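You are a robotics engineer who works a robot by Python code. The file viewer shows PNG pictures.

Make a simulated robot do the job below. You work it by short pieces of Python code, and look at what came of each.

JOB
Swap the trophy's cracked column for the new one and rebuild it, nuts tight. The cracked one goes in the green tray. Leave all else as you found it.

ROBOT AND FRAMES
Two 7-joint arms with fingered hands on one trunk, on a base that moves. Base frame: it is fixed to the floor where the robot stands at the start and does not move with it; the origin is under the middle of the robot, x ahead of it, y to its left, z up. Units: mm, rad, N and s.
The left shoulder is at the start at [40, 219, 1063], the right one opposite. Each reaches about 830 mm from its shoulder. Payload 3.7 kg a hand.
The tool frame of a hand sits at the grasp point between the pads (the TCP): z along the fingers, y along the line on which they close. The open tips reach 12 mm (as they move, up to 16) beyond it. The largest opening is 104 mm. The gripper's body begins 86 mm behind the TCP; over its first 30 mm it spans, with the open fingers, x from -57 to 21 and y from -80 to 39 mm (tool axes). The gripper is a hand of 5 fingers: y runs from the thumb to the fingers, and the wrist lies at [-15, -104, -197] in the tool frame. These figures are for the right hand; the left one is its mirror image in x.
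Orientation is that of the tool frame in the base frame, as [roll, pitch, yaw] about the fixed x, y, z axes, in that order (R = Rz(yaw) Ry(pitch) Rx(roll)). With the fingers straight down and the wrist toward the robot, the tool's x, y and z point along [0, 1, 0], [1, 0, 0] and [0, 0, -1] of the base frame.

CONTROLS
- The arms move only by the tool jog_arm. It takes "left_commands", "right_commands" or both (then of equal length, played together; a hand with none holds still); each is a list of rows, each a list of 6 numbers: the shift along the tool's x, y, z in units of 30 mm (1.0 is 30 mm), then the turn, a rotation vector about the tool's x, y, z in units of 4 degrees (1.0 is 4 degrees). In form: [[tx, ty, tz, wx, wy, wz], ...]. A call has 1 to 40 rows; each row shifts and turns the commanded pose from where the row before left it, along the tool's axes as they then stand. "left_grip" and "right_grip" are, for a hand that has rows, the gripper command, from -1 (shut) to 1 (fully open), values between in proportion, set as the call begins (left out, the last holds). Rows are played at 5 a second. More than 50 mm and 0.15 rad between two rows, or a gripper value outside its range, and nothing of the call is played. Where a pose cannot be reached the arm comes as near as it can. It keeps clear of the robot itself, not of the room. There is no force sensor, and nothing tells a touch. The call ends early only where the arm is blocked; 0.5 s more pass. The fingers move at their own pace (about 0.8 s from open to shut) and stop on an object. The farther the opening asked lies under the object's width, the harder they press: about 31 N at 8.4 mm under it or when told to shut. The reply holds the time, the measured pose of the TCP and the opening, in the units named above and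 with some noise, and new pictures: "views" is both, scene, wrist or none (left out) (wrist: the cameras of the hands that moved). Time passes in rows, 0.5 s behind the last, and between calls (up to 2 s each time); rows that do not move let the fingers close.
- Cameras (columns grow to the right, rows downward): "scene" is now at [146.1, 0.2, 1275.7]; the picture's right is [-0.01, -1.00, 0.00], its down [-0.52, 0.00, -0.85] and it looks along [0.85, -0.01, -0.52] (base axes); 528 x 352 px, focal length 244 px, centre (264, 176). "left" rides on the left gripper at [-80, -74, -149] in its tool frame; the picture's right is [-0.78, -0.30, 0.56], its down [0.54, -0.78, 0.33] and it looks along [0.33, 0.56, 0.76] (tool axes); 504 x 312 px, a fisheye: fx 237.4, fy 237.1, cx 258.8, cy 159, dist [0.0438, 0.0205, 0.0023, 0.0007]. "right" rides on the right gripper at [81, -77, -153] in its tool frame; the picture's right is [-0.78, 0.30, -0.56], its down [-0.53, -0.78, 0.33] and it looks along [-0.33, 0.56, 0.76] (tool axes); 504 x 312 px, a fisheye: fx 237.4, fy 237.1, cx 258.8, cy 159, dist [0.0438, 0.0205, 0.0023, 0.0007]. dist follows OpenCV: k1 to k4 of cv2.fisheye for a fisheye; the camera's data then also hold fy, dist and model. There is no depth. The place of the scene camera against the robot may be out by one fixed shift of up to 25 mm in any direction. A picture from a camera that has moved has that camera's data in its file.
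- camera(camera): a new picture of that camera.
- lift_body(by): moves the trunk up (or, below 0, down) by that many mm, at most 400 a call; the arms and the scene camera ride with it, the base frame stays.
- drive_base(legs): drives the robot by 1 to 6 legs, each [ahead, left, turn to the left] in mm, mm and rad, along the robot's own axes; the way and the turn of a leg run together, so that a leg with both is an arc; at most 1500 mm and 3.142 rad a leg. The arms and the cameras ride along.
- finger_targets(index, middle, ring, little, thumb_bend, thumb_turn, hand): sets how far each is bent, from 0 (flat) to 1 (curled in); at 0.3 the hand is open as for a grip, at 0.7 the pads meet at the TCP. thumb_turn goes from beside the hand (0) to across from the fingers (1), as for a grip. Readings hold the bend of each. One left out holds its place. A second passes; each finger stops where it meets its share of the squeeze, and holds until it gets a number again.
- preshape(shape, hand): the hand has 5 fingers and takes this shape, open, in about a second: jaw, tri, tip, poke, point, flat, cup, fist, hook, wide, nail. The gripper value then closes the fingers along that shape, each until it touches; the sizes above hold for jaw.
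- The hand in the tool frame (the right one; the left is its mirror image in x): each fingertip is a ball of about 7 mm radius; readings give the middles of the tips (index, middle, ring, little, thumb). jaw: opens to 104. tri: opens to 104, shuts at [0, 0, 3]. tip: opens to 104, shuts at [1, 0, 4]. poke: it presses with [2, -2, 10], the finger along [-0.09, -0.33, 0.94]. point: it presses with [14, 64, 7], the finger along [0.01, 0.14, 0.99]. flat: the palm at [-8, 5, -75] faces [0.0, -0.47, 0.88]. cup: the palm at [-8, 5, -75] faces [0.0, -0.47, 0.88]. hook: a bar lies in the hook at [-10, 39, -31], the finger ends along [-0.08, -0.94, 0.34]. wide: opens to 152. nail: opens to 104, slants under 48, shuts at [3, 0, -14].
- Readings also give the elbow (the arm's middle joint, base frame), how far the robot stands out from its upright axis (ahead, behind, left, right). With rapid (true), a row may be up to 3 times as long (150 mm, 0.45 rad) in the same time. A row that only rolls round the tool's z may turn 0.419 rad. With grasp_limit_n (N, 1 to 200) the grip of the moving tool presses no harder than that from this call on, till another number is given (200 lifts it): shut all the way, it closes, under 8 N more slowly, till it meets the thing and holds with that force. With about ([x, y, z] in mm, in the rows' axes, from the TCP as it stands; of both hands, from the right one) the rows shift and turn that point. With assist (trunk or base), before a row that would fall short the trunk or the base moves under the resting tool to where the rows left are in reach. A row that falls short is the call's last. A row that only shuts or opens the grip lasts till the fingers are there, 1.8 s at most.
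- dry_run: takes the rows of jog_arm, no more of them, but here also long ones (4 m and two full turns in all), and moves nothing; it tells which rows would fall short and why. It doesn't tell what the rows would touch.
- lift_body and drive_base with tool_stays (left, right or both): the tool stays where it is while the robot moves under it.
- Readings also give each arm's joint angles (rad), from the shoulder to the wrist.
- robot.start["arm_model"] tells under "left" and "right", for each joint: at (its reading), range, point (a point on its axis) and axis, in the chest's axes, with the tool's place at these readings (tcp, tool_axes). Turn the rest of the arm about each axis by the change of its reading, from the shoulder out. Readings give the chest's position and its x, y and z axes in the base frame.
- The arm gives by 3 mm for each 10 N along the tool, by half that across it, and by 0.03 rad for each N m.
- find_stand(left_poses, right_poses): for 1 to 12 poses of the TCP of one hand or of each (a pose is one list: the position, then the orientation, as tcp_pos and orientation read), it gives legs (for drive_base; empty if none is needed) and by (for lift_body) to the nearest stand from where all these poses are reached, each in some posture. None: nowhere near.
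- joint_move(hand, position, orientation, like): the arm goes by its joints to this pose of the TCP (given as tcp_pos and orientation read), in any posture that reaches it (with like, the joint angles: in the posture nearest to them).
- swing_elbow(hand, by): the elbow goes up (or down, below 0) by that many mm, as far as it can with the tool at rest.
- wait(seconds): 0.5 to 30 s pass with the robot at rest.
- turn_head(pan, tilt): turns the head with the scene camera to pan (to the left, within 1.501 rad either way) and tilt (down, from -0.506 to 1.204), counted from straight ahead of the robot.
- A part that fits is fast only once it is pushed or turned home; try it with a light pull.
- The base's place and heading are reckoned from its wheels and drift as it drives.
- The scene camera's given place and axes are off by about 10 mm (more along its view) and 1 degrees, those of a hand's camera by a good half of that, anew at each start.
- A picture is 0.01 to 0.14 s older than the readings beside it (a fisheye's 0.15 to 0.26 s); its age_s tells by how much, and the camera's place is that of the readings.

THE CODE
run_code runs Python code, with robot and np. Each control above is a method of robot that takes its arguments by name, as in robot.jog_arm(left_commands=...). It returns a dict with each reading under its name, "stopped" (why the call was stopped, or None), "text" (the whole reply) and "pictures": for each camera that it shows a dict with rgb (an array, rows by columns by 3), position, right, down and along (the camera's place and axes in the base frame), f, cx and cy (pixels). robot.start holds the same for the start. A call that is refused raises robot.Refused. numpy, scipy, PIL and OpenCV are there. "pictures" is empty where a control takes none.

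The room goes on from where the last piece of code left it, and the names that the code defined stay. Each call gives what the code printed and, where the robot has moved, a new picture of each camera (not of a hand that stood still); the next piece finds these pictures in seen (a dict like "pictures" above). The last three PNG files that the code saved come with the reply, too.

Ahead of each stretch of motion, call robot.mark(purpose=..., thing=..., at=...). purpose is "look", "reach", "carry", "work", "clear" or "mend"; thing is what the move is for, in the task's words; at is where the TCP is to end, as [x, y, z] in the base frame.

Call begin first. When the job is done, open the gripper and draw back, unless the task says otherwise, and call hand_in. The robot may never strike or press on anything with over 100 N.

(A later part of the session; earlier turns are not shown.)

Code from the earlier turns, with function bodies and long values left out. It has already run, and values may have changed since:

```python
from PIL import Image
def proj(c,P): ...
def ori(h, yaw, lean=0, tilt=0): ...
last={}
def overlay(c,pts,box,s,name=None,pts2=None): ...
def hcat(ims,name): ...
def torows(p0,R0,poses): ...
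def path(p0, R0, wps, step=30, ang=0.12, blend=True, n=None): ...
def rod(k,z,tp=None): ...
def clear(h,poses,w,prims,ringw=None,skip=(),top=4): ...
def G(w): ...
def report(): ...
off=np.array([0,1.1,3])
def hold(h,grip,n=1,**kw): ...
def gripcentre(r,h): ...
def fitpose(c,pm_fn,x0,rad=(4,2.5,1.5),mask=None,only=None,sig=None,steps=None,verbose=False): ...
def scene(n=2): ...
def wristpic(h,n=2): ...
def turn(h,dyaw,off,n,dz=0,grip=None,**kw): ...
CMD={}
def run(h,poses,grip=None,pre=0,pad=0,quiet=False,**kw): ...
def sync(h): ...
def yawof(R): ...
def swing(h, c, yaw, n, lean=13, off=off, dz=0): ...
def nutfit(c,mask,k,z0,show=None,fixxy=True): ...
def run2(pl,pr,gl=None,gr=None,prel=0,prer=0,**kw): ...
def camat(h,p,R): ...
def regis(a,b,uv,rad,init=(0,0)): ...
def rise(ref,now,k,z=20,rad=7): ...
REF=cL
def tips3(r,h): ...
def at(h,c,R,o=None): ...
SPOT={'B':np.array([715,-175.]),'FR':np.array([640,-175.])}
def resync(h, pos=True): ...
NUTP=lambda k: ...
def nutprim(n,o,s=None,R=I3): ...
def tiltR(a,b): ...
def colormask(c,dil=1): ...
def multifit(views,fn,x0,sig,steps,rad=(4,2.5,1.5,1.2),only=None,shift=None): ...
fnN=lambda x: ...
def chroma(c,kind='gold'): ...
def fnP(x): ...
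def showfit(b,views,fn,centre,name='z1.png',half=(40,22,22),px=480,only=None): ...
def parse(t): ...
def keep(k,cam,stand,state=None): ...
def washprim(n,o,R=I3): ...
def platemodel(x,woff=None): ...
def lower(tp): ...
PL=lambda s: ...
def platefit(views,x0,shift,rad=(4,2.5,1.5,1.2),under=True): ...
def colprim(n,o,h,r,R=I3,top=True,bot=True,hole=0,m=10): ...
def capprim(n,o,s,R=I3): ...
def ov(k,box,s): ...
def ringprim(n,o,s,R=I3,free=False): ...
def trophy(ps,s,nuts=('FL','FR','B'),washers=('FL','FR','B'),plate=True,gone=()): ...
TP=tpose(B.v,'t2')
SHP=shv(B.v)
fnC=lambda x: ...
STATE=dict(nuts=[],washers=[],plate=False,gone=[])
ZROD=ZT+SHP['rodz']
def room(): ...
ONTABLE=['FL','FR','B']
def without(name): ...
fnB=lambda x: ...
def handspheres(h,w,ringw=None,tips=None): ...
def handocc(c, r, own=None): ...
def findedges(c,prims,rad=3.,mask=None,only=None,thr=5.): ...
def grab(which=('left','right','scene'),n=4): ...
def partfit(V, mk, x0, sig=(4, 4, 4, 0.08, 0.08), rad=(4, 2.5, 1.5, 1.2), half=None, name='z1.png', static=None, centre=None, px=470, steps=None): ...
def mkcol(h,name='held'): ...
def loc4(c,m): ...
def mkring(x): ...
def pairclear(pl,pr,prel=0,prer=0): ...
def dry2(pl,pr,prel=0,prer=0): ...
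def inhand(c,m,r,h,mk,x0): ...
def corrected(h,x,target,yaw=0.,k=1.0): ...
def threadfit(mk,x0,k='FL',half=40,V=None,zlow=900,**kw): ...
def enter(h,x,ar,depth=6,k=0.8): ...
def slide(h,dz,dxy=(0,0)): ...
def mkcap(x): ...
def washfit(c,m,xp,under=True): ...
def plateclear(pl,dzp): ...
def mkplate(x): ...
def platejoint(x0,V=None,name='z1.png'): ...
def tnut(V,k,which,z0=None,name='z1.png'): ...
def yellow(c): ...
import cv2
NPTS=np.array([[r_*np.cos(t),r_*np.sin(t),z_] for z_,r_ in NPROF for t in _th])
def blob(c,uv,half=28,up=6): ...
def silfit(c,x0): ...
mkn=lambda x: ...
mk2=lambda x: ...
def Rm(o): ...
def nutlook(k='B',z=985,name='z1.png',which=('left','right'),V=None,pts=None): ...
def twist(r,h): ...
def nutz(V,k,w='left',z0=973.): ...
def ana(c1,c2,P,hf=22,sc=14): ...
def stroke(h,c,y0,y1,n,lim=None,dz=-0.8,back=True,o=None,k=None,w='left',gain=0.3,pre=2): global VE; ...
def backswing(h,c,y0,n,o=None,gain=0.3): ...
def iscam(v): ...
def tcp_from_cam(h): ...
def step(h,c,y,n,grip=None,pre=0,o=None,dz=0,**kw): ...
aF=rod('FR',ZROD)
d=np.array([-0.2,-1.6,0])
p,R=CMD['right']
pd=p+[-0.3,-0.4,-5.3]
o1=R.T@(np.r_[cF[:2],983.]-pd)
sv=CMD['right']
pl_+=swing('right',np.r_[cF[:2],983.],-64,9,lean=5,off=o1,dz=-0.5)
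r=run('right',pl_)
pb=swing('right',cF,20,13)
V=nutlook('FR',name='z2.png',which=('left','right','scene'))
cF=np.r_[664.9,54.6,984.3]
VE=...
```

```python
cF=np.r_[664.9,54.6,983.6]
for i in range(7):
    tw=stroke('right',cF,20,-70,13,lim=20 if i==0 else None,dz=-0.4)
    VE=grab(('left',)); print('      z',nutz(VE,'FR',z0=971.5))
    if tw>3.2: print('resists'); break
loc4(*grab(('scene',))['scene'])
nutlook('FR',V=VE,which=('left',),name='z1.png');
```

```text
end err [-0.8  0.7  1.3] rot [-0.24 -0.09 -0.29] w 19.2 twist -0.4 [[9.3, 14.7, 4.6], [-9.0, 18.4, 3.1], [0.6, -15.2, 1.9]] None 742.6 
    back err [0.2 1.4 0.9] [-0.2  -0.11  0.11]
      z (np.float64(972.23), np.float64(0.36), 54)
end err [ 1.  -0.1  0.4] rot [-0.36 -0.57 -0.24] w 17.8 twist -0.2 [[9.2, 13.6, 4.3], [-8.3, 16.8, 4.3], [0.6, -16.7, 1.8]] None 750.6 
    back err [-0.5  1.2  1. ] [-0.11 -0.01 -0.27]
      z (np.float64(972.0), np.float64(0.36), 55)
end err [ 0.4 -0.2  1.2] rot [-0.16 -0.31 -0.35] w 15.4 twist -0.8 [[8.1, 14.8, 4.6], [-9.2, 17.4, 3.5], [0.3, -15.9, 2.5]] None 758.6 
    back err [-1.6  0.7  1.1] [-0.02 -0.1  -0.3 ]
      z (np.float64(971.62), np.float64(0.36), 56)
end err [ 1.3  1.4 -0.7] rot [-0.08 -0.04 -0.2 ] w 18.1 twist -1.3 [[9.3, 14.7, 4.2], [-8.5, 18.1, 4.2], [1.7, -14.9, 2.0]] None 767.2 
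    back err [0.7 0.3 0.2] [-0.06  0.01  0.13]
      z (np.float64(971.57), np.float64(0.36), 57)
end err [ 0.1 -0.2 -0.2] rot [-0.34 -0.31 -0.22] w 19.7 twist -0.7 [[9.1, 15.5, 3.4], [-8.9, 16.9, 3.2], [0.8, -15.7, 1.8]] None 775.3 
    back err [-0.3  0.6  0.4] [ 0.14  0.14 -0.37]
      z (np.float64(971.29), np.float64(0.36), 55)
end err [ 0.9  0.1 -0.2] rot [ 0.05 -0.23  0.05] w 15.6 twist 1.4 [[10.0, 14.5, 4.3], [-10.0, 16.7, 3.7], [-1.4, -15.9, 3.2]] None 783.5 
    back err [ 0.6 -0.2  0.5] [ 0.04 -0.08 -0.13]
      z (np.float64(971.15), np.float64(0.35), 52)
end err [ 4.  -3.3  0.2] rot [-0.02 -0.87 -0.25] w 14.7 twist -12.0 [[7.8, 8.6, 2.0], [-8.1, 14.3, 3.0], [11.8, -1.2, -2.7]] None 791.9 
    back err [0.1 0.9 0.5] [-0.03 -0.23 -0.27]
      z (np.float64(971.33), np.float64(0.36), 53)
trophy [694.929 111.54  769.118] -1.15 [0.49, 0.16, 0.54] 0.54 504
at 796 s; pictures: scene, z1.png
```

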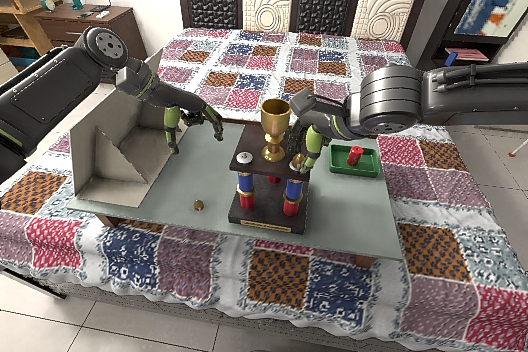

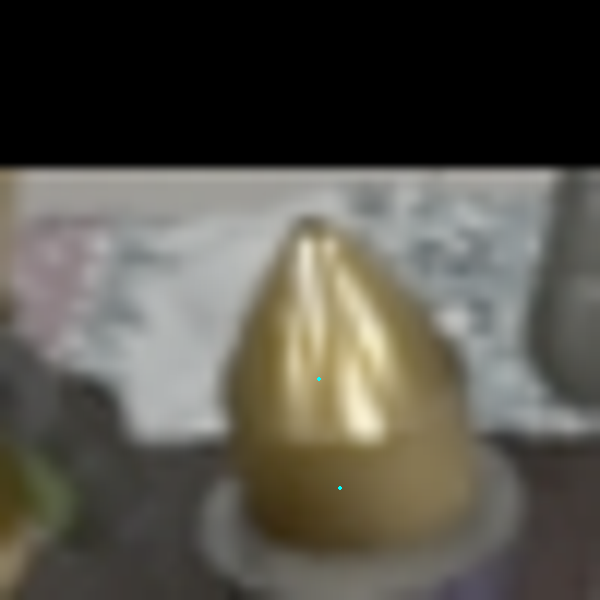

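```python
STATE['nuts']=['B','FR']
V=grab()
L_={w:loc4(*V[w]) for w in V}
L_={w:fitpose(V[w][0],lambda x:trophy(x,SHP,**STATE),L_[w],(3,2,1.5),V[w][1],None,[10,10,10,0.05],[.05,.05,.05,1e-4])[0] for w in V}
for w in L_: print(w,L_[w][:3],np.degrees(L_[w][3]))
print(TP)
```

```text
trophy [696.81  111.719 768.138] -1.23 [0.11, 0.19, 0.23] 0.67 559
trophy [696.607 111.282 768.503] -1.06 [0.12, 0.09, 0.13] 0.64 411
trophy [695.068 111.604 768.916] -1.19 [0.48, 0.15, 0.52] 0.5 517
left [696.793 111.733 768.15 ] -1.231440628232844
right [696.154 111.102 768.816] -1.295611158816975
scene [695.088 111.617 768.877] -1.2014201191795508
[698.235 111.279 768.223  -0.008]
at 796 s; pictures: none, as the robot has not moved
```

```python
TP[:]=[696.25,110.7,768.22,np.radians(-1.25)]
print(nutz(V,'FR',z0=971), rod('FR',0))
cF=np.r_[rod('FR',0)[:2],983.4]
r=run('right',swing('right',cF,14,2),G(36),quiet=True)
for i,y in enumerate((-6,-26)):
    et=step('right',cF,y,4,-1 if i==0 else None,2 if i==0 else 0,**(dict(grasp_limit_n=25) if i==0 else {}))
    s1=loc4(*grab(('left',))['left'])
    if abs(et[0])>7 or last['right_grip_width']<9 or abs(s1[3]-TP[3])>0.03: break
VE=grab(('left',)); print(nutz(VE,'FR',z0=971))
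nutlook('FR',V=VE,which=('left',),name='z2.png');
```

```text
(np.float64(971.43), np.float64(0.35), 55) [662.087  54.403   0.   ]
yaw -6 err(tool) [ 5.4 -1.6  0.1] rot [ 0.32 -0.34  0.72] w 16.8 twist 4.9 [[8.8, 12.9, 2.9], [-9.2, 18.8, 4.3], [-5.1, -14.5, 1.7]] None 799.2
trophy [696.277 110.68  768.261] -1.22 [0.11, 0.19, 0.24] 0.66 533
yaw -26 err(tool) [4.6 2.5 2.4] rot [-0.1  -0.61  0.21] w 15.6 twist -13.6 [[7.5, 10.2, 3.0], [-8.4, 15.8, 2.7], [13.1, 3.6, -5.3]] None 800.6
trophy [698.369 111.158 767.385] -1.25 [0.12, 0.2, 0.25] 0.82 514
(np.float64(971.37), np.float64(0.39), 20)
at 801 s; pictures: scene, right, z2.png
```

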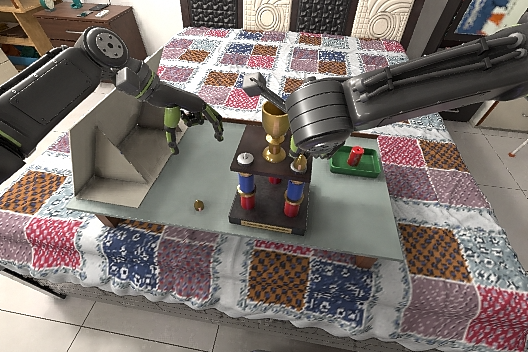

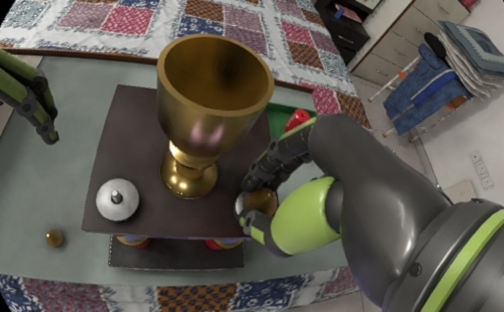

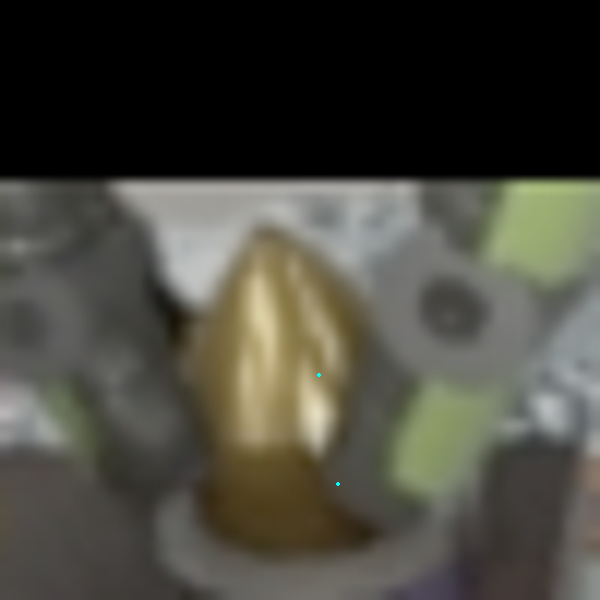

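```python
robot.mark(purpose='mend',thing='front right nut: free the slipped thumb and grip anew',at=[float(v) for v in cF+[0,0,3]])
r=run('right',swing('right',cF,14,6),G(42),pre=3)
print(r['right_fingertips'])
V=grab()
L_={w:loc4(*V[w]) for w in V}
print(nutz(V,'FR',z0=971))
nutlook('FR',V=V,which=('left','right','scene'),name='z2.png');
```

```text
right 9 rows -> [659.9  54.3 986.2] err [-1.283  0.818 -0.123] [ 0.361 -0.001  0.028] w 42.8 t 803.4
[[7.7, 28.2, 3.9], [-9.5, 27.8, 3.8], [-25.6, -8.0, -55.1], [-35.9, -8.2, -61.1], [0.1, -29.5, 2.7]]
trophy [696.194 110.119 768.306] -1.85 [0.11, 0.19, 0.23] 0.65 556
trophy [695.088 111.239 767.652] -0.99 [0.11, 0.08, 0.13] 0.79 412
trophy [693.806 110.248 769.117] -1.83 [0.51, 0.15, 0.57] 0.53 506
(np.float64(970.99), np.float64(0.36), 55)
at 803 s; pictures: scene, right, z2.png
```

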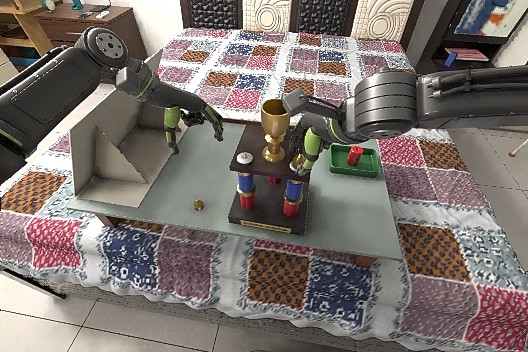

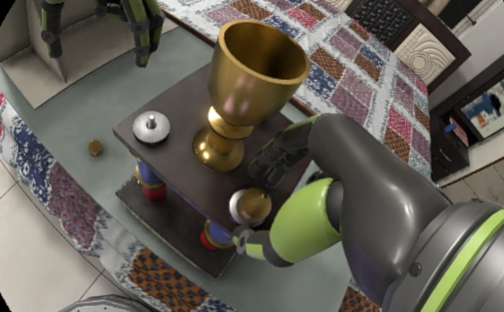

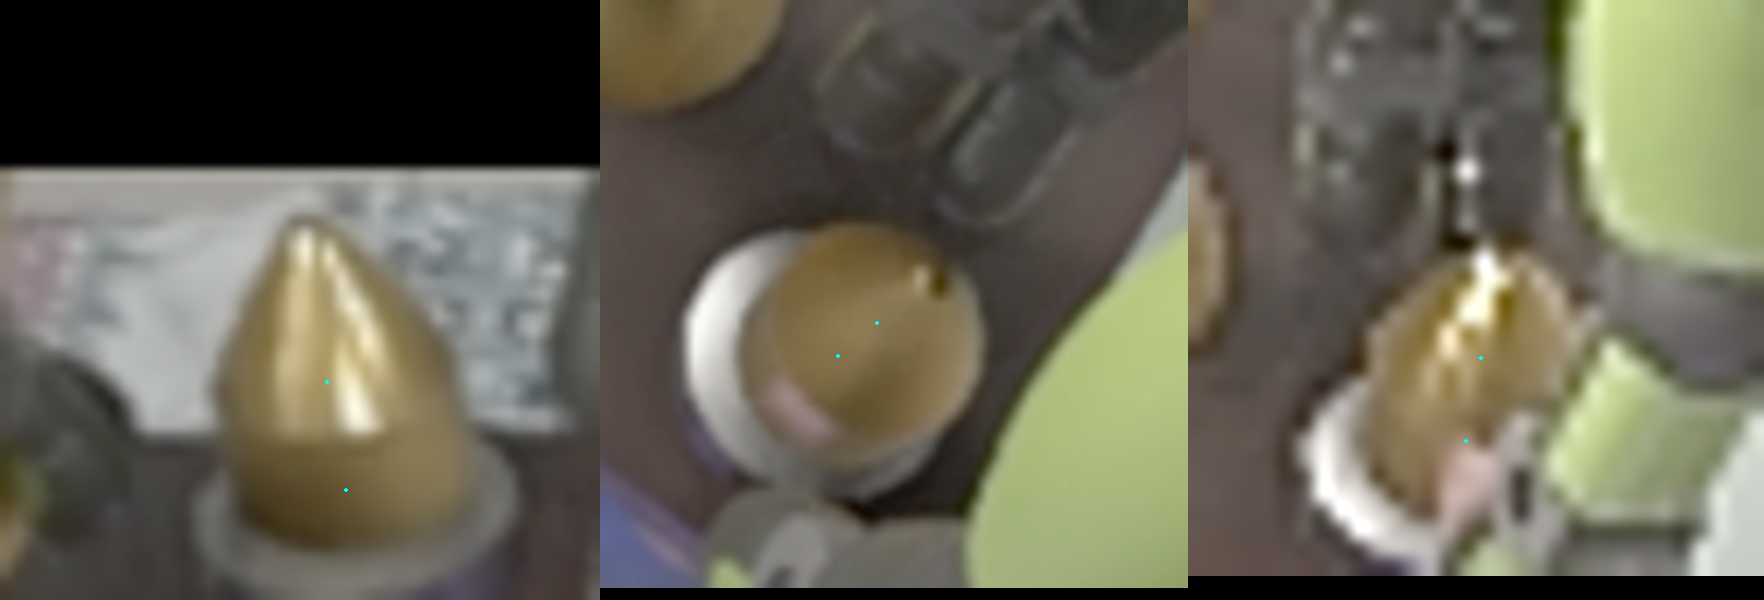

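```python
def relocate(V,ws=('left','right','scene'),bias={'left':(0.55,1.1),'right':(0,0.4),'scene':(-1.2,1.0)}):
    out=[]
    for w in ws:
        x_=TP.copy()
        for _ in range(2): x_=fitpose(V[w][0],lambda x:trophy(x,SHP,**STATE),x_,(3,2,1.5),V[w][1],None,[10,10,10,0.05],[.05,.05,.05,1e-4])[0]
        out.append(x_-np.r_[bias[w],0,0]); print(w,out[-1][:3].round(2),np.degrees(out[-1][3]).round(2))
    m_=np.mean(out,0); TP[0],TP[1],TP[3]=m_[0],m_[1],m_[3]; print('TP',TP[:3],np.degrees(TP[3]))
relocate(V); print(nutz(V,'FR',z0=971),nutz(V,'B',z0=971), rod('FR',0))
cF=np.r_[rod('FR',0)[:2],983.4]
CMD['right']=(CMD['right'][0]+[-0.7,0.5,0],CMD['right'][1])
robot.mark(purpose='work',thing='front right nut: last tightening turn',at=[float(v) for v in cF+[0,0,3]])
oT=off+[1.2,0,0]
r=run('right',swing('right',cF,14,1,off=oT),G(34),quiet=True)
for i,y in enumerate((-2,-12)):
    et=step('right',cF,y,3 if i==0 else 2,-1 if i==0 else None,2 if i==0 else 0,o=oT,**(dict(grasp_limit_n=200) if i==0 else {}))
    F_=np.array(last['right_fingertips'])
    if et[0]-1.2+F_[4,0]>1.5 or et[0]>7 or last['right_grip_width']<9: break
```

```text
left [695.64 109.02 768.33] -1.85
right [694.91 110.89 767.75] -0.91
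scene [694.88 109.22 769.25] -1.83
TP [695.143 109.711 768.22 ] -1.531766772601105
(np.float64(971.04), np.float64(0.36), 55) (np.float64(971.03), np.float64(0.33), 54) [660.703  53.583   0.   ]
yaw -2 err(tool) [-0.6  0.9  0.4] rot [ 0.28 -0.27  0.35] w 17.0 twist 6.3 [[8.2, 14.7, 3.6], [-5.4, 15.5, 3.5], [-4.9, -15.6, 0.8]] None 806.3
yaw -12 err(tool) [ 1.3 -0.1  0.9] rot [ 0.4  -0.35  0.32] w 16.9 twist 6.3 [[8.2, 14.7, 3.6], [-8.8, 15.6, 3.6], [-6.6, -15.2, 0.9]] None 807.2
at 807 s; pictures: scene, right
```

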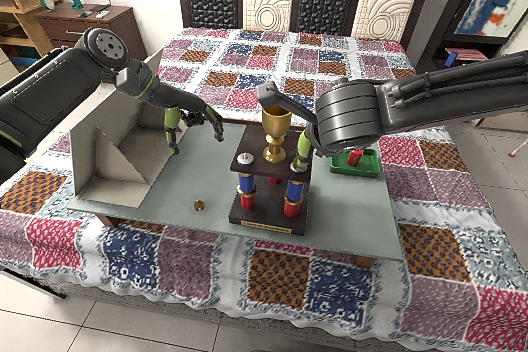

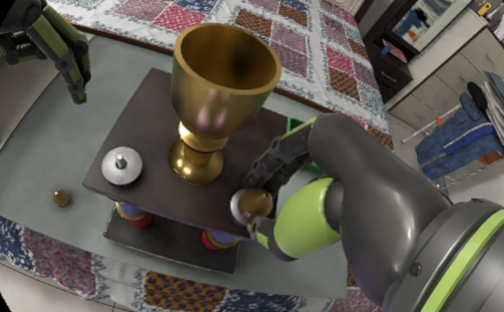

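```python
for y in (-24,-36):
    et=step('right',cF,y,2,o=oT)
    F_=np.array(last['right_fingertips'])
    s1=loc4(*grab(('left',))['left'])
    if et[0]-1.2+F_[4,0]>-1.5 or et[0]>5 or last['right_grip_width']<9 or abs(s1[3]-TP[3])>0.03: break
```

```text
yaw -24 err(tool) [1.3 0.2 0.8] rot [ 0.14 -0.28  1.1 ] w 17.0 twist 5.8 [[7.2, 14.4, 3.7], [-8.8, 15.6, 3.6], [-6.6, -15.2, 0.9]] None 808.1
trophy [695.453 109.106 767.906] -1.93 [0.11, 0.19, 0.25] 0.7 530
yaw -36 err(tool) [ 0.7 -0.1 -0.9] rot [ 0.17 -0.16  0.77] w 17.0 twist 4.7 [[7.4, 17.0, 3.4], [-8.8, 15.6, 3.6], [-5.4, -15.2, 1.0]] None 809.0
trophy [695.398 109.734 768.248] -1.95 [0.11, 0.19, 0.24] 0.72 535
at 809 s; pictures: scene, right
```

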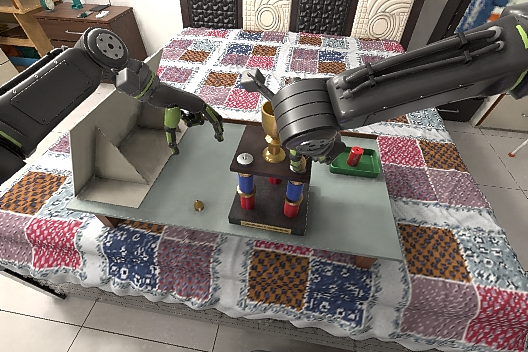

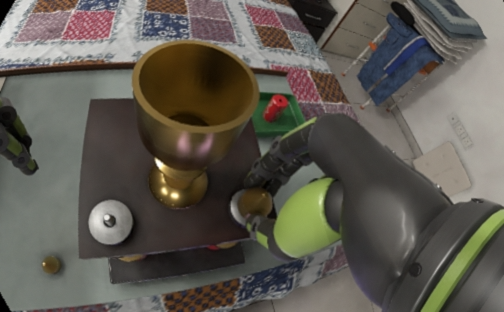

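```python
Vprev=V
for y in (-52,-68):
    et=step('right',cF,y,3,o=oT)
    F_=np.array(last['right_fingertips'])
    if et[0]-1.2+F_[4,0]>-1.5 or et[0]>5 or last['right_grip_width']<9: break
p,R=CMD['right']
Rv=ori('right',48,13)
pr=path(p,R,[(p+[0,0,40],ori('right',-52,13)),(np.array([668,0,1030.]),ori('right',-10,13)),(np.array([685,-55,1000.]),Rv)],step=32,ang=0.14)
print(len(pr),clear('right',pr,44,room(),0))
pr1=pr[:1]
r=hold('right',G(44),n=2)
V=grab(('left','scene'))
relocate(V,('left','scene')); print(nutz(V,'FR',z0=971),nutz(V,'B',z0=971))
nutlook('FR',V=V,which=('left','scene'),name='z2.png');
```

```text
yaw -52 err(tool) [-7.3 -1.4  0.4] rot [-0.53  0.08  0.08] w 14.4 twist -5.2 [[1.2, 16.2, 3.9], [-10.4, -3.1, -4.4], [0.6, -11.9, 0.6]] None 810.0
yaw -68 err(tool) [-5.7  2.8  0.8] rot [-0.7   0.45  0.18] w 10.2 twist -3.2 [[2.6, 16.5, 3.9], [-9.5, -2.0, -2.9], [-0.3, -8.3, -0.4]] None 811.1
16 [(10.6, 'nutFR', 0, [-9.0, 29.0, 4.0]), (16.5, 'washFR', 0, [-9.0, 29.0, 4.0]), (21.7, 'plate', 0, [-9.0, 29.0, 4.0]), (26.7, 'cup', 0, [2.0, -42.0, -58.0])]
right grip -> 44.4 [658.9  53.5 987.6] [[9.7, 28.6, 3.7], [-9.4, 29.2, 4.0], [0.2, -30.3, 2.7]] t 812.8
left [695.31 110.07 769.72] -2.53
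scene [699.51 109.94 769.97] -2.46
TP [697.412 110.005 768.22 ] -2.4955571953251865
(np.float64(969.31), np.float64(0.57), 25) (np.float64(970.85), np.float64(0.53), 28)
at 813 s; pictures: scene, right, z2.png
```

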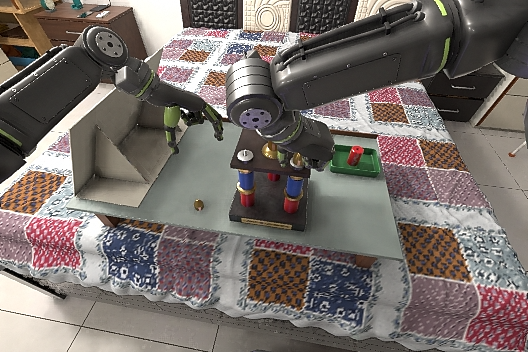

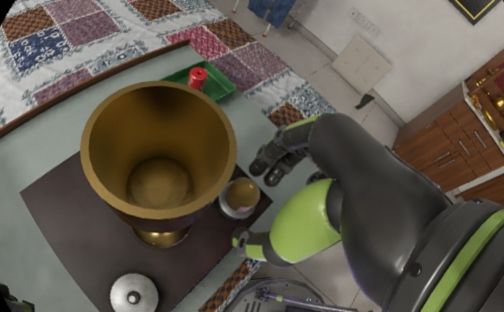

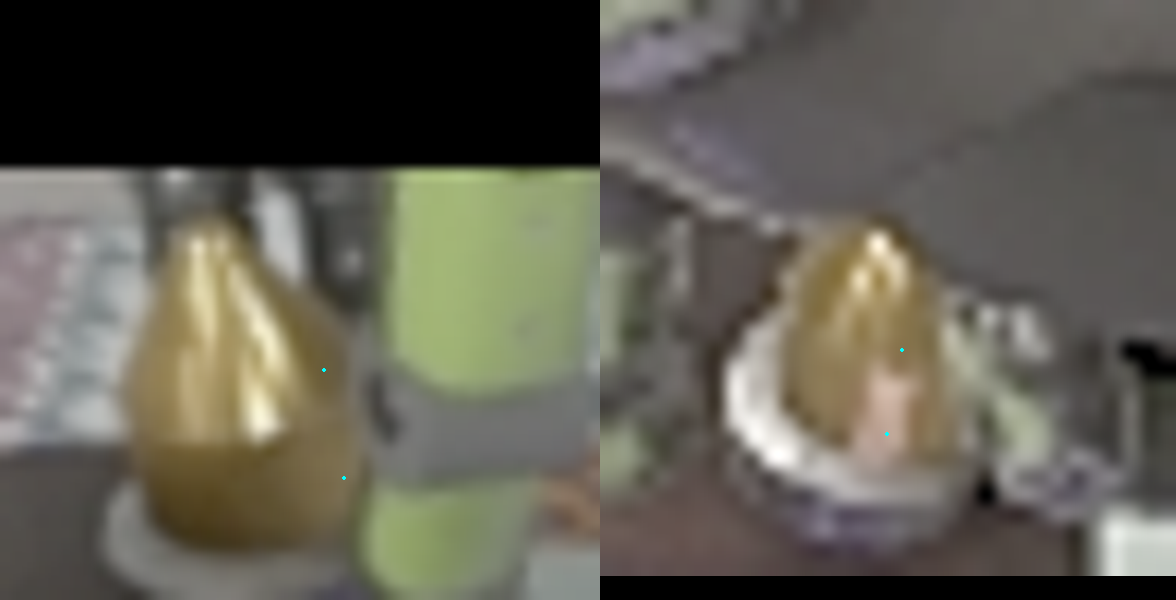

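```python
V=grab()
TP[0]=702.5;TP[1]=110;TP[3]=np.radians(-2.4)
relocate(V); relocate(V)
print(nutz(V,'FR',z0=971),nutz(V,'B',z0=971), rod('FR',0))
ims=[]
for w in ('left','scene'):
    c,m=V[w]; u,v=proj(c,[TP[0],TP[1],900]); hf=130 if w=='left' else 80
    ims.append(overlay(c,findedges(c,trophy(TP,SHP,**STATE),1.5,m)['shown'],(int(u)-hf,max(0,int(v)-hf),int(u)+hf,max(0,int(v)-hf)+2*hf),3 if w=='left' else 5))
hcat(ims,'z1.png')
```

```text
left [702.95 112.91 768.6 ] -0.19
right [702.91 110.82 768.91] -0.19
scene [702.91 111.46 769.43] 0.0
TP [702.924 111.729 768.22 ] -0.12697299744219873
left [703.11 112.8  768.47] -0.12
right [702.91 110.82 768.91] -0.19
scene [702.9  111.45 769.46] 0.0
TP [702.973 111.69  768.22 ] -0.10032654552146424
(np.float64(971.43), np.float64(0.38), 39) (np.float64(970.89), np.float64(0.33), 56) [669.947  54.719   0.   ]
at 813 s; pictures: z1.png
```

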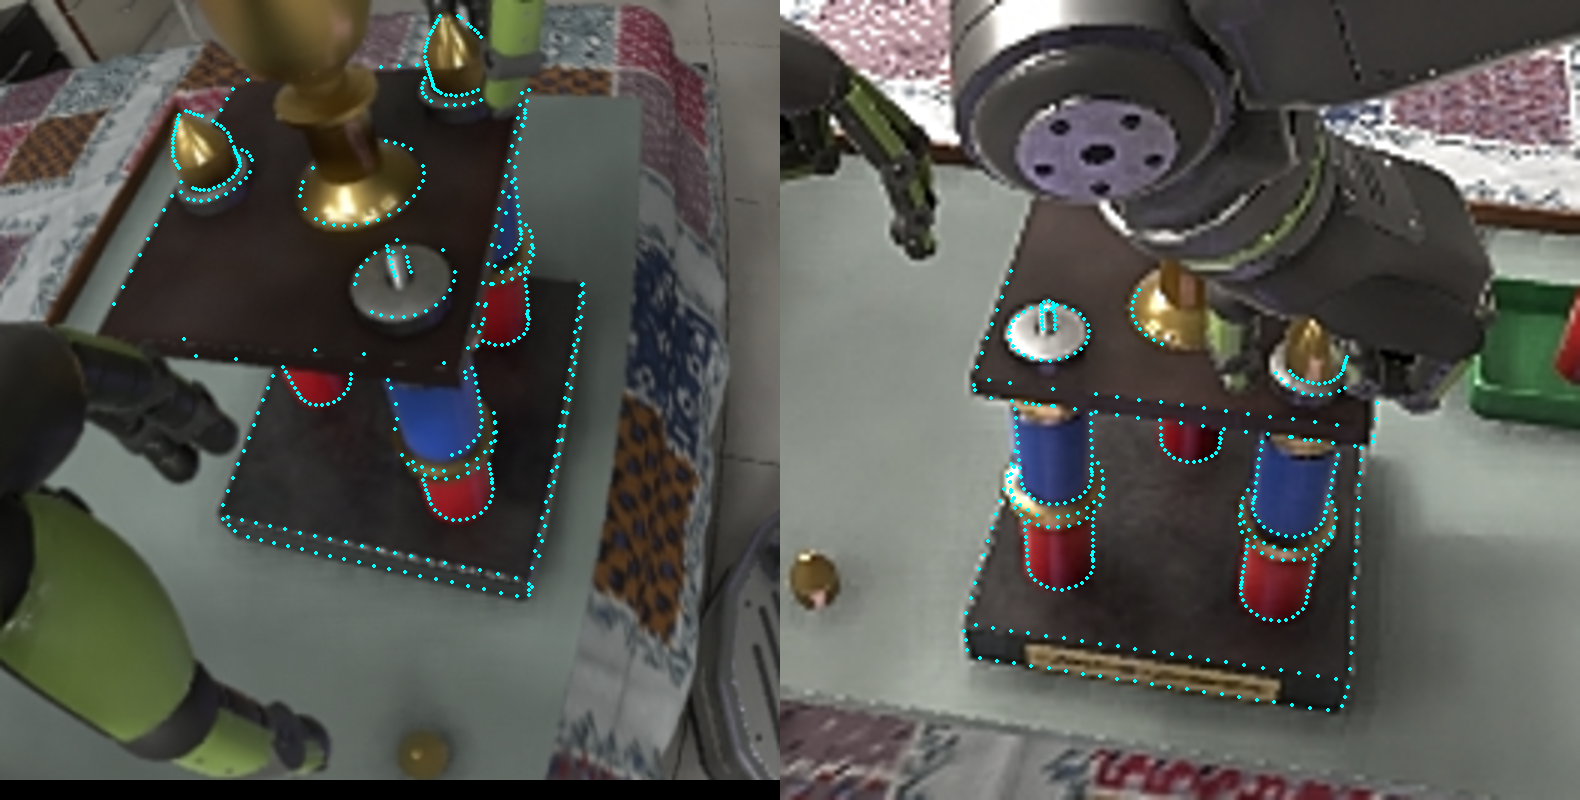

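```python
p,R=CMD['right']
Rv=ori('right',48,13)
pr=path(p,R,[(p+[6,0,14],R),(p+[8,-3,42],ori('right',-54,13)),(np.array([676,-5,1036.]),ori('right',-10,13)),(np.array([688,-55,1000.]),Rv)],step=32,ang=0.14)
print(len(pr),clear('right',[CMD['right']]+pr,44,room(),0))
t=robot.dry_run(right_commands=torows(p,R,pr)); print(t['text'][:100])
robot.mark(purpose='clear',thing='front right nut',at=[688.,-55.,1000.])
r=run('right',pr)
V=grab(n=8)
relocate(V)
print('now',[(k,nutz(V,k,z0=971)) for k in ('B','FR')])
def crop(c,P,hf,sc,g=0.6):
    u,v=proj(c,P); M=np.array([[sc,0,sc*(hf-u)],[0,sc,sc*(hf-v)]],float)
    a=cv2.warpAffine(np.asarray(c['rgb']).astype(np.float32),M,(2*hf*sc,2*hf*sc),flags=cv2.INTER_CUBIC); return (255*(a.clip(0,255)/255)**g).astype(np.uint8)
TPo=np.array([701.2,109.896,768.22,-0.0021]); TPn=loc4(*V['left']); TPn[2]=768.22; TPs=TP.copy()
rows_=[]
for c,T_ in ((REF,TPo),(V['left'][0],TPn)):
    TP[:]=T_; rows_.append(np.hstack([crop(c,rod(k,982),22,10) for k in ('B','FR')]))
TP[:]=TPs
Image.fromarray(np.vstack(rows_)).save('z1.png')
```

```text
17 [(5.7, 'nutFR', 0, [9.0, 29.0, 4.0]), (9.4, 'washFR', 0, [9.0, 29.0, 4.0]), (11.9, 'plate', 0, [-9.0, 29.0, 4.0]), (23.4, 'capFR', 0, [-9.0, 29.0, 4.0])]
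every row is in reach
right fingertips at the last pose, as now bent (base frame): [[700.0, -27.0, 9
right 17 rows -> [ 689.4  -55.9 1000.8] err [ 1.4 -0.9  0.8] [ 0.355 -0.156  0.227] w 44.4 t 816.6
left [703.41 112.48 768.68] -0.17
right [703.37 110.39 768.15] 0.2
scene [703.66 111.88 768.66] -0.07
TP [703.478 111.583 768.22 ] -0.012989161462564923
now [('B', (np.float64(971.12), np.float64(0.33), 54)), ('FR', (np.float64(971.22), np.float64(0.35), 54))]
trophy [703.928 113.589 768.717] -0.15 [0.11, 0.19, 0.22] 0.65 556
at 817 s; pictures: scene, right, z1.png
```

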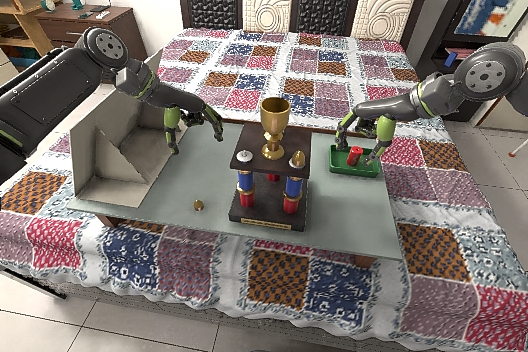

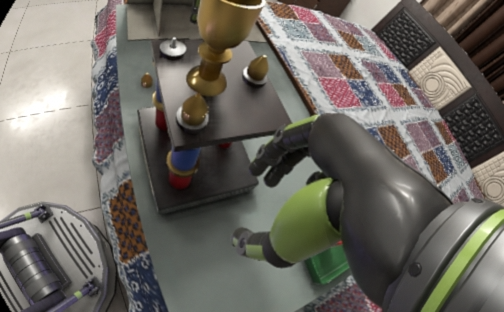

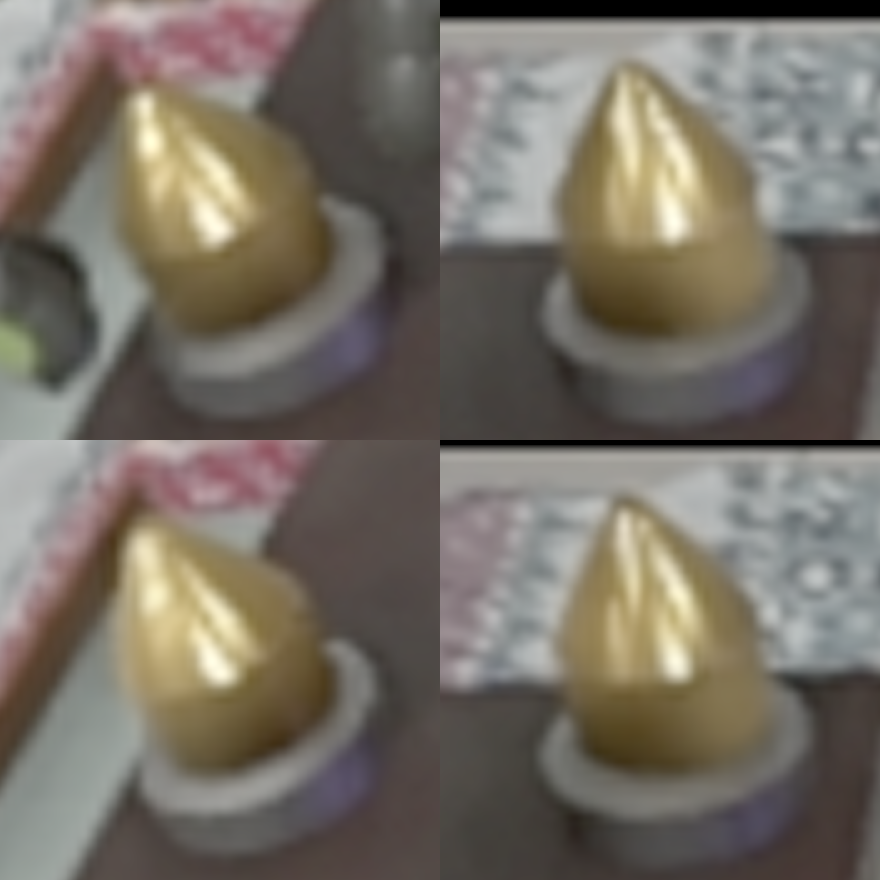

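```python
offL=np.array([0,-1.2,3.])
resync('left')
p,R=CMD['left']
Rn=ori('left',10,5)
cT=np.r_[SPOT['FL'],776.5]
g=at('left',cT,Rn,offL); pre=(g[0]+[0,0,48],Rn)
pl=path(p,R,[(np.array([660,303,880.]),ori('left',-3,6.5)),pre],step=32)
print(len(pl),clear('left',pl+[g],46,room(),0))
t=robot.dry_run(left_commands=torows(p,R,pl+[g])); print(t['text'][:100])
robot.mark(purpose='reach',thing='front left nut on the table',at=[float(v) for v in g[0]])
r=run('left',pl,G(46))
V=grab()
for w in ('left','scene'): print(w,SPOT['FL'],*silfit(V[w][0],np.r_[SPOT['FL'],766.5]))
print(tcp_from_cam('left')[0][0])
```

```text
11 [(-0.0, 'table', 11, [9.0, 30.0, 4.0]), (9.3, 'tnutFL', 11, [-0.0, -30.0, 2.0]), (34.8, 'plate', 11, [-81.0, -77.0, -153.0]), (45.5, 'capFL', 11, [-81.0, -77.0, -153.0])]
every row is in reach
left fingertips at the last pose, as now bent (base frame): [[706.0, 305.0, 77
left 11 rows -> [656.3 305.7 827.9] err [-0.436 -0.066  0.411] [-0.067  0.139 -0.261] w 45.3 t 819.2
left [655.6 305.3] [655.241 303.035  -0.94 ] 0.5960208762823074
scene [655.6 305.3] [652.985 304.398   0.397] 0.11211204992205749
[-1.061 -2.69   0.256]
at 819 s; pictures: scene, left
```

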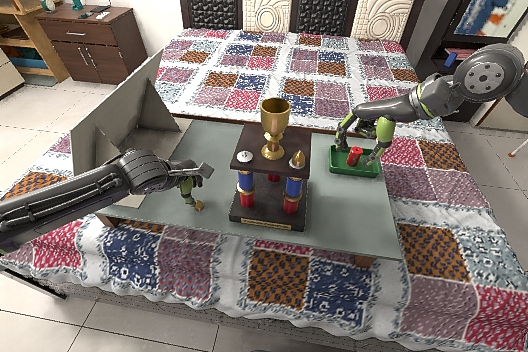

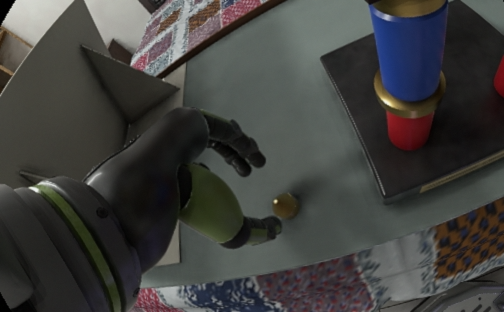

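```python
cT=np.r_[655.7,304.2,776.0]; g=at('left',cT,Rn,offL)
r=run('left',path(*CMD['left'],[(g[0]+[0,0,22],Rn),g],step=16),G(44))
r=hold('left',-1,grasp_limit_n=7)
print(gripcentre(r,'left'))
c2=grab(('left',))['left'][0]
u,v=proj(c2,cT); overlay(c2,proj(c2,NPTS[:48]+np.r_[cT[:2],766]),(int(u)-45,int(v)-45,int(u)+45,int(v)+45),7,'z1.png');
```

```text
left 4 rows -> [656.5 303.9 780.4] err [-0.336 -0.766  1.411] [-0.18   0.119 -0.261] w 44.4 t 820.9
left grip -> 17.6 [657.3 302.2 780.3] [[-8.8, 13.6, 4.7], [8.7, 17.1, 4.3], [0.3, -19.4, 2.9]] t 822.4
(array([655.99 , 304.803]), np.float64(11.759253833733233), array([776.375, 775.191, 777.435]))
at 822 s; pictures: scene, left, z1.png
```

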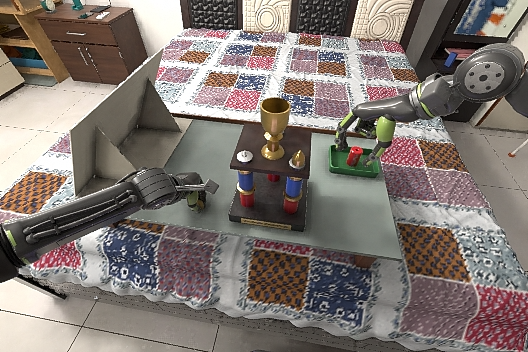

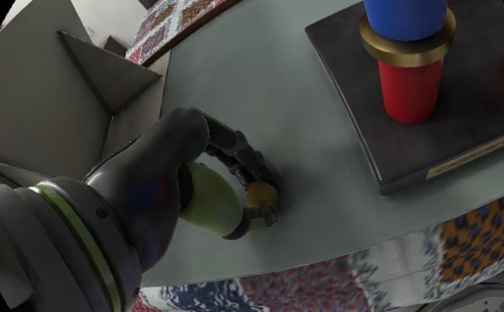

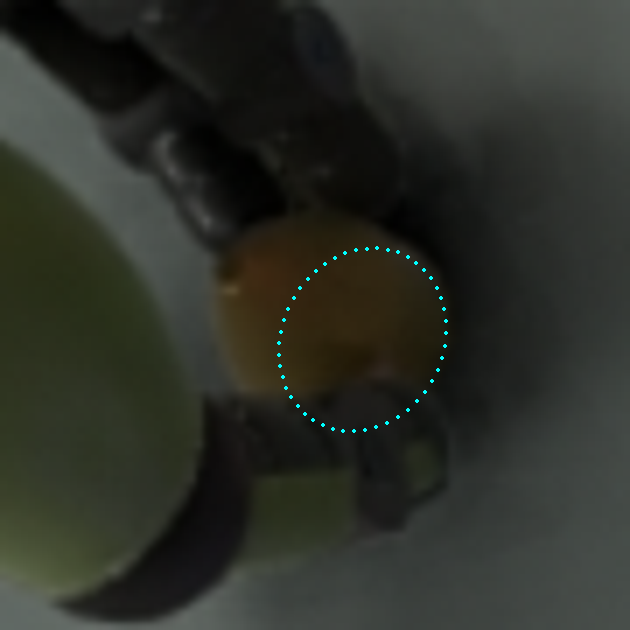

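```python
p,R=CMD['left']
aL=rod('FL',ZROD); print(aL)
R5=ori('left',58,5); oN=np.array([2.0,-0.9,3.7])
hov=at('left',np.r_[aL[:2],ZROD+9+11],R5,oN)
pl=path(p,R,[(p+[0,0,40],R),(np.array([660,292,950.]),ori('left',35,5)),(np.array([666,240,1020.]),ori('left',50,5)),(hov[0]+[0,14,10],R5),hov],step=32)
print(len(pl),clear('left',pl,20,room(),0,skip=('tnutFL','table')),pairclear(pl,[]))
t=robot.dry_run(left_commands=torows(p,R,pl)); print(t['text'][:100])
robot.mark(purpose='carry',thing='front left nut, onto its rod',at=[float(v) for v in hov[0]-[0,0,20]])
r=run('left',pl)
ONTABLE.remove('FL')
print(gripcentre(r,'left'),r['left_fingertips'])
V=nutlook('FL',z=992,name='z2.png',which=('left','right','scene'))
xn,ar=threadfit(mkn,np.r_[aL[:2],ZROD+9,0,0],k='FL',half=35,V=V,zlow=972,px=480)
```

```text
[670.565 168.619 985.328]
12 [(17.0, 'cup', 11, [-2.0, -40.0, -67.0]), (18.3, 'rodFL', 11, [-0.0, -17.0, 2.0]), (27.5, 'washFL', 11, [9.0, 17.0, 4.0]), (33.1, 'plate', 0, [-81.0, -77.0, -153.0])] [242, 236, 223, 213, 206, 203, 188, 172, 153, 122, 101, 91]
every row is in reach
left fingertips at the last pose, as now bent (base frame): [[687.0, 174.0, 10
left 12 rows -> [ 672.7  168.4 1010.4] err [ 0.242 -0.098  1.211] [-0.087  0.14  -0.018] w 18.4 t 825.3
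(array([668.864, 170.397]), np.float64(10.877663308479942), array([1007.208, 1005.324, 1007.73 ])) [[-7.3, 13.0, 3.8], [8.7, 17.1, 4.3], [24.6, -4.9, -64.6], [36.8, -4.6, -69.9], [0.3, -17.7, 2.7]]
part [670.91  169.471 993.933] tilt [-1.23, -1.7, 4.35, -1.56] sd [0.35, 0.5, 0.39] [1.27, 1.23, 16.39, 23.27] rms [0.45, 0.45, 0.65, 0.6, 0.36, 0.51]
rod offset [0.08, -0.03] part-rod [0.27, 0.88, 8.6]
at 825 s; pictures: scene, left, z2.png, z1.png
```

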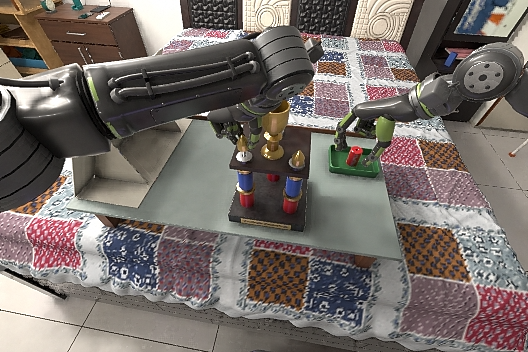

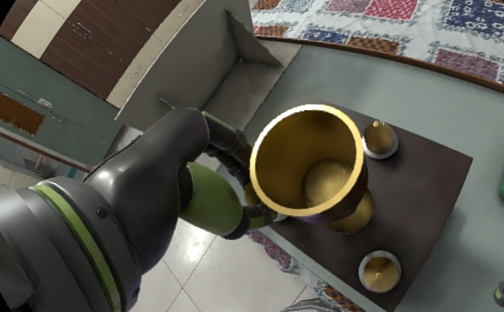

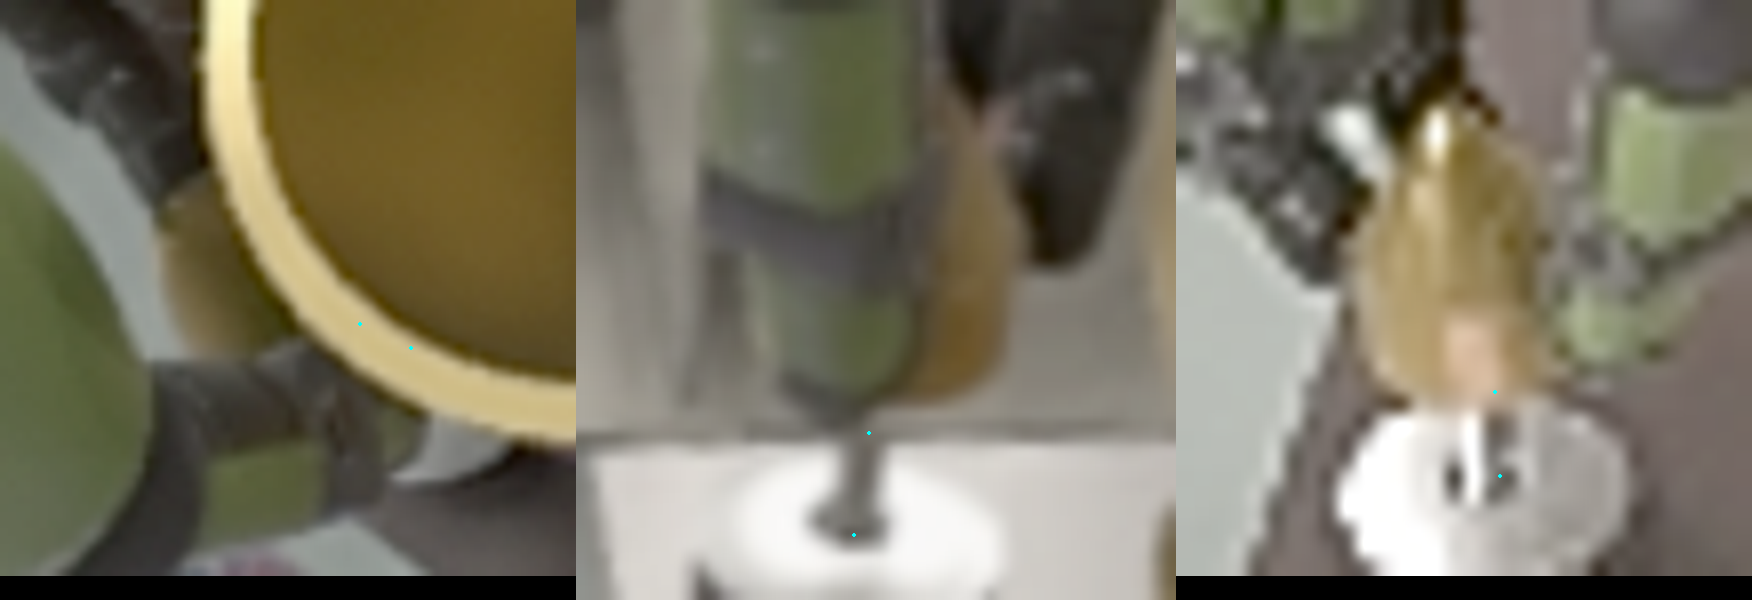

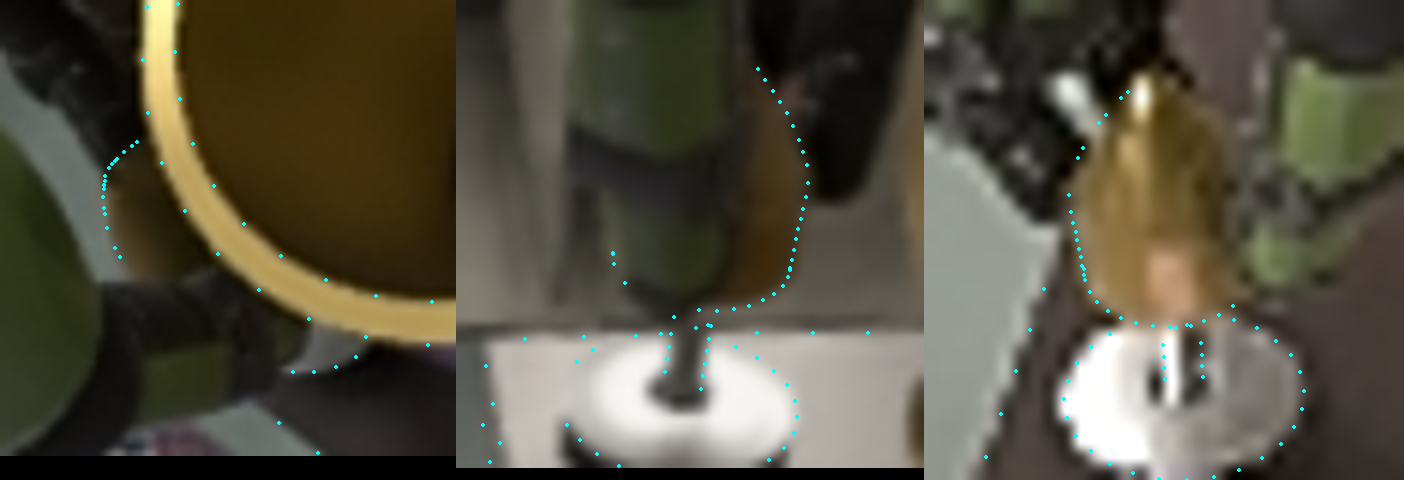

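```python
p,R=CMD['left']; d=np.array([-0.3,-0.8,0])
r=run('left',[(p+0.8*d+[0,0,-2.5],R),(p+d+[0,0,-6],R),(p+d+[0,0,-9.5],R),(p+d+[0,0,-12.5],R),(p+d+[0,0,-14.5],R)])
print(r['left_fingertips'])
V=grab()
xn,ar=threadfit(mkn,np.r_[aL[:2],ZROD-5.5,0,0],k='FL',half=35,V=V,zlow=972,px=480)
```

```text
left 5 rows -> [673.8 166.7 995. ] err [ 1.642 -0.998  0.311] [-0.105  0.219  0.092] w 18.4 t 826.8
[[-7.3, 13.0, 3.8], [8.7, 17.1, 4.3], [24.6, -4.9, -64.6], [36.8, -4.6, -69.9], [0.3, -17.7, 2.7]]
part [671.235 168.254 978.284] tilt [-0.18, -3.44, 0.0, 0.0] sd [0.38, 0.55, 0.45] [2.24, 1.56, 40.11, 40.11] rms [1.09, 0.58, 0.68, 0.6, 0.32, 0.52]
rod offset [0.0, 0.0] part-rod [0.67, -0.37, -7.04]
at 827 s; pictures: scene, left, z1.png
```

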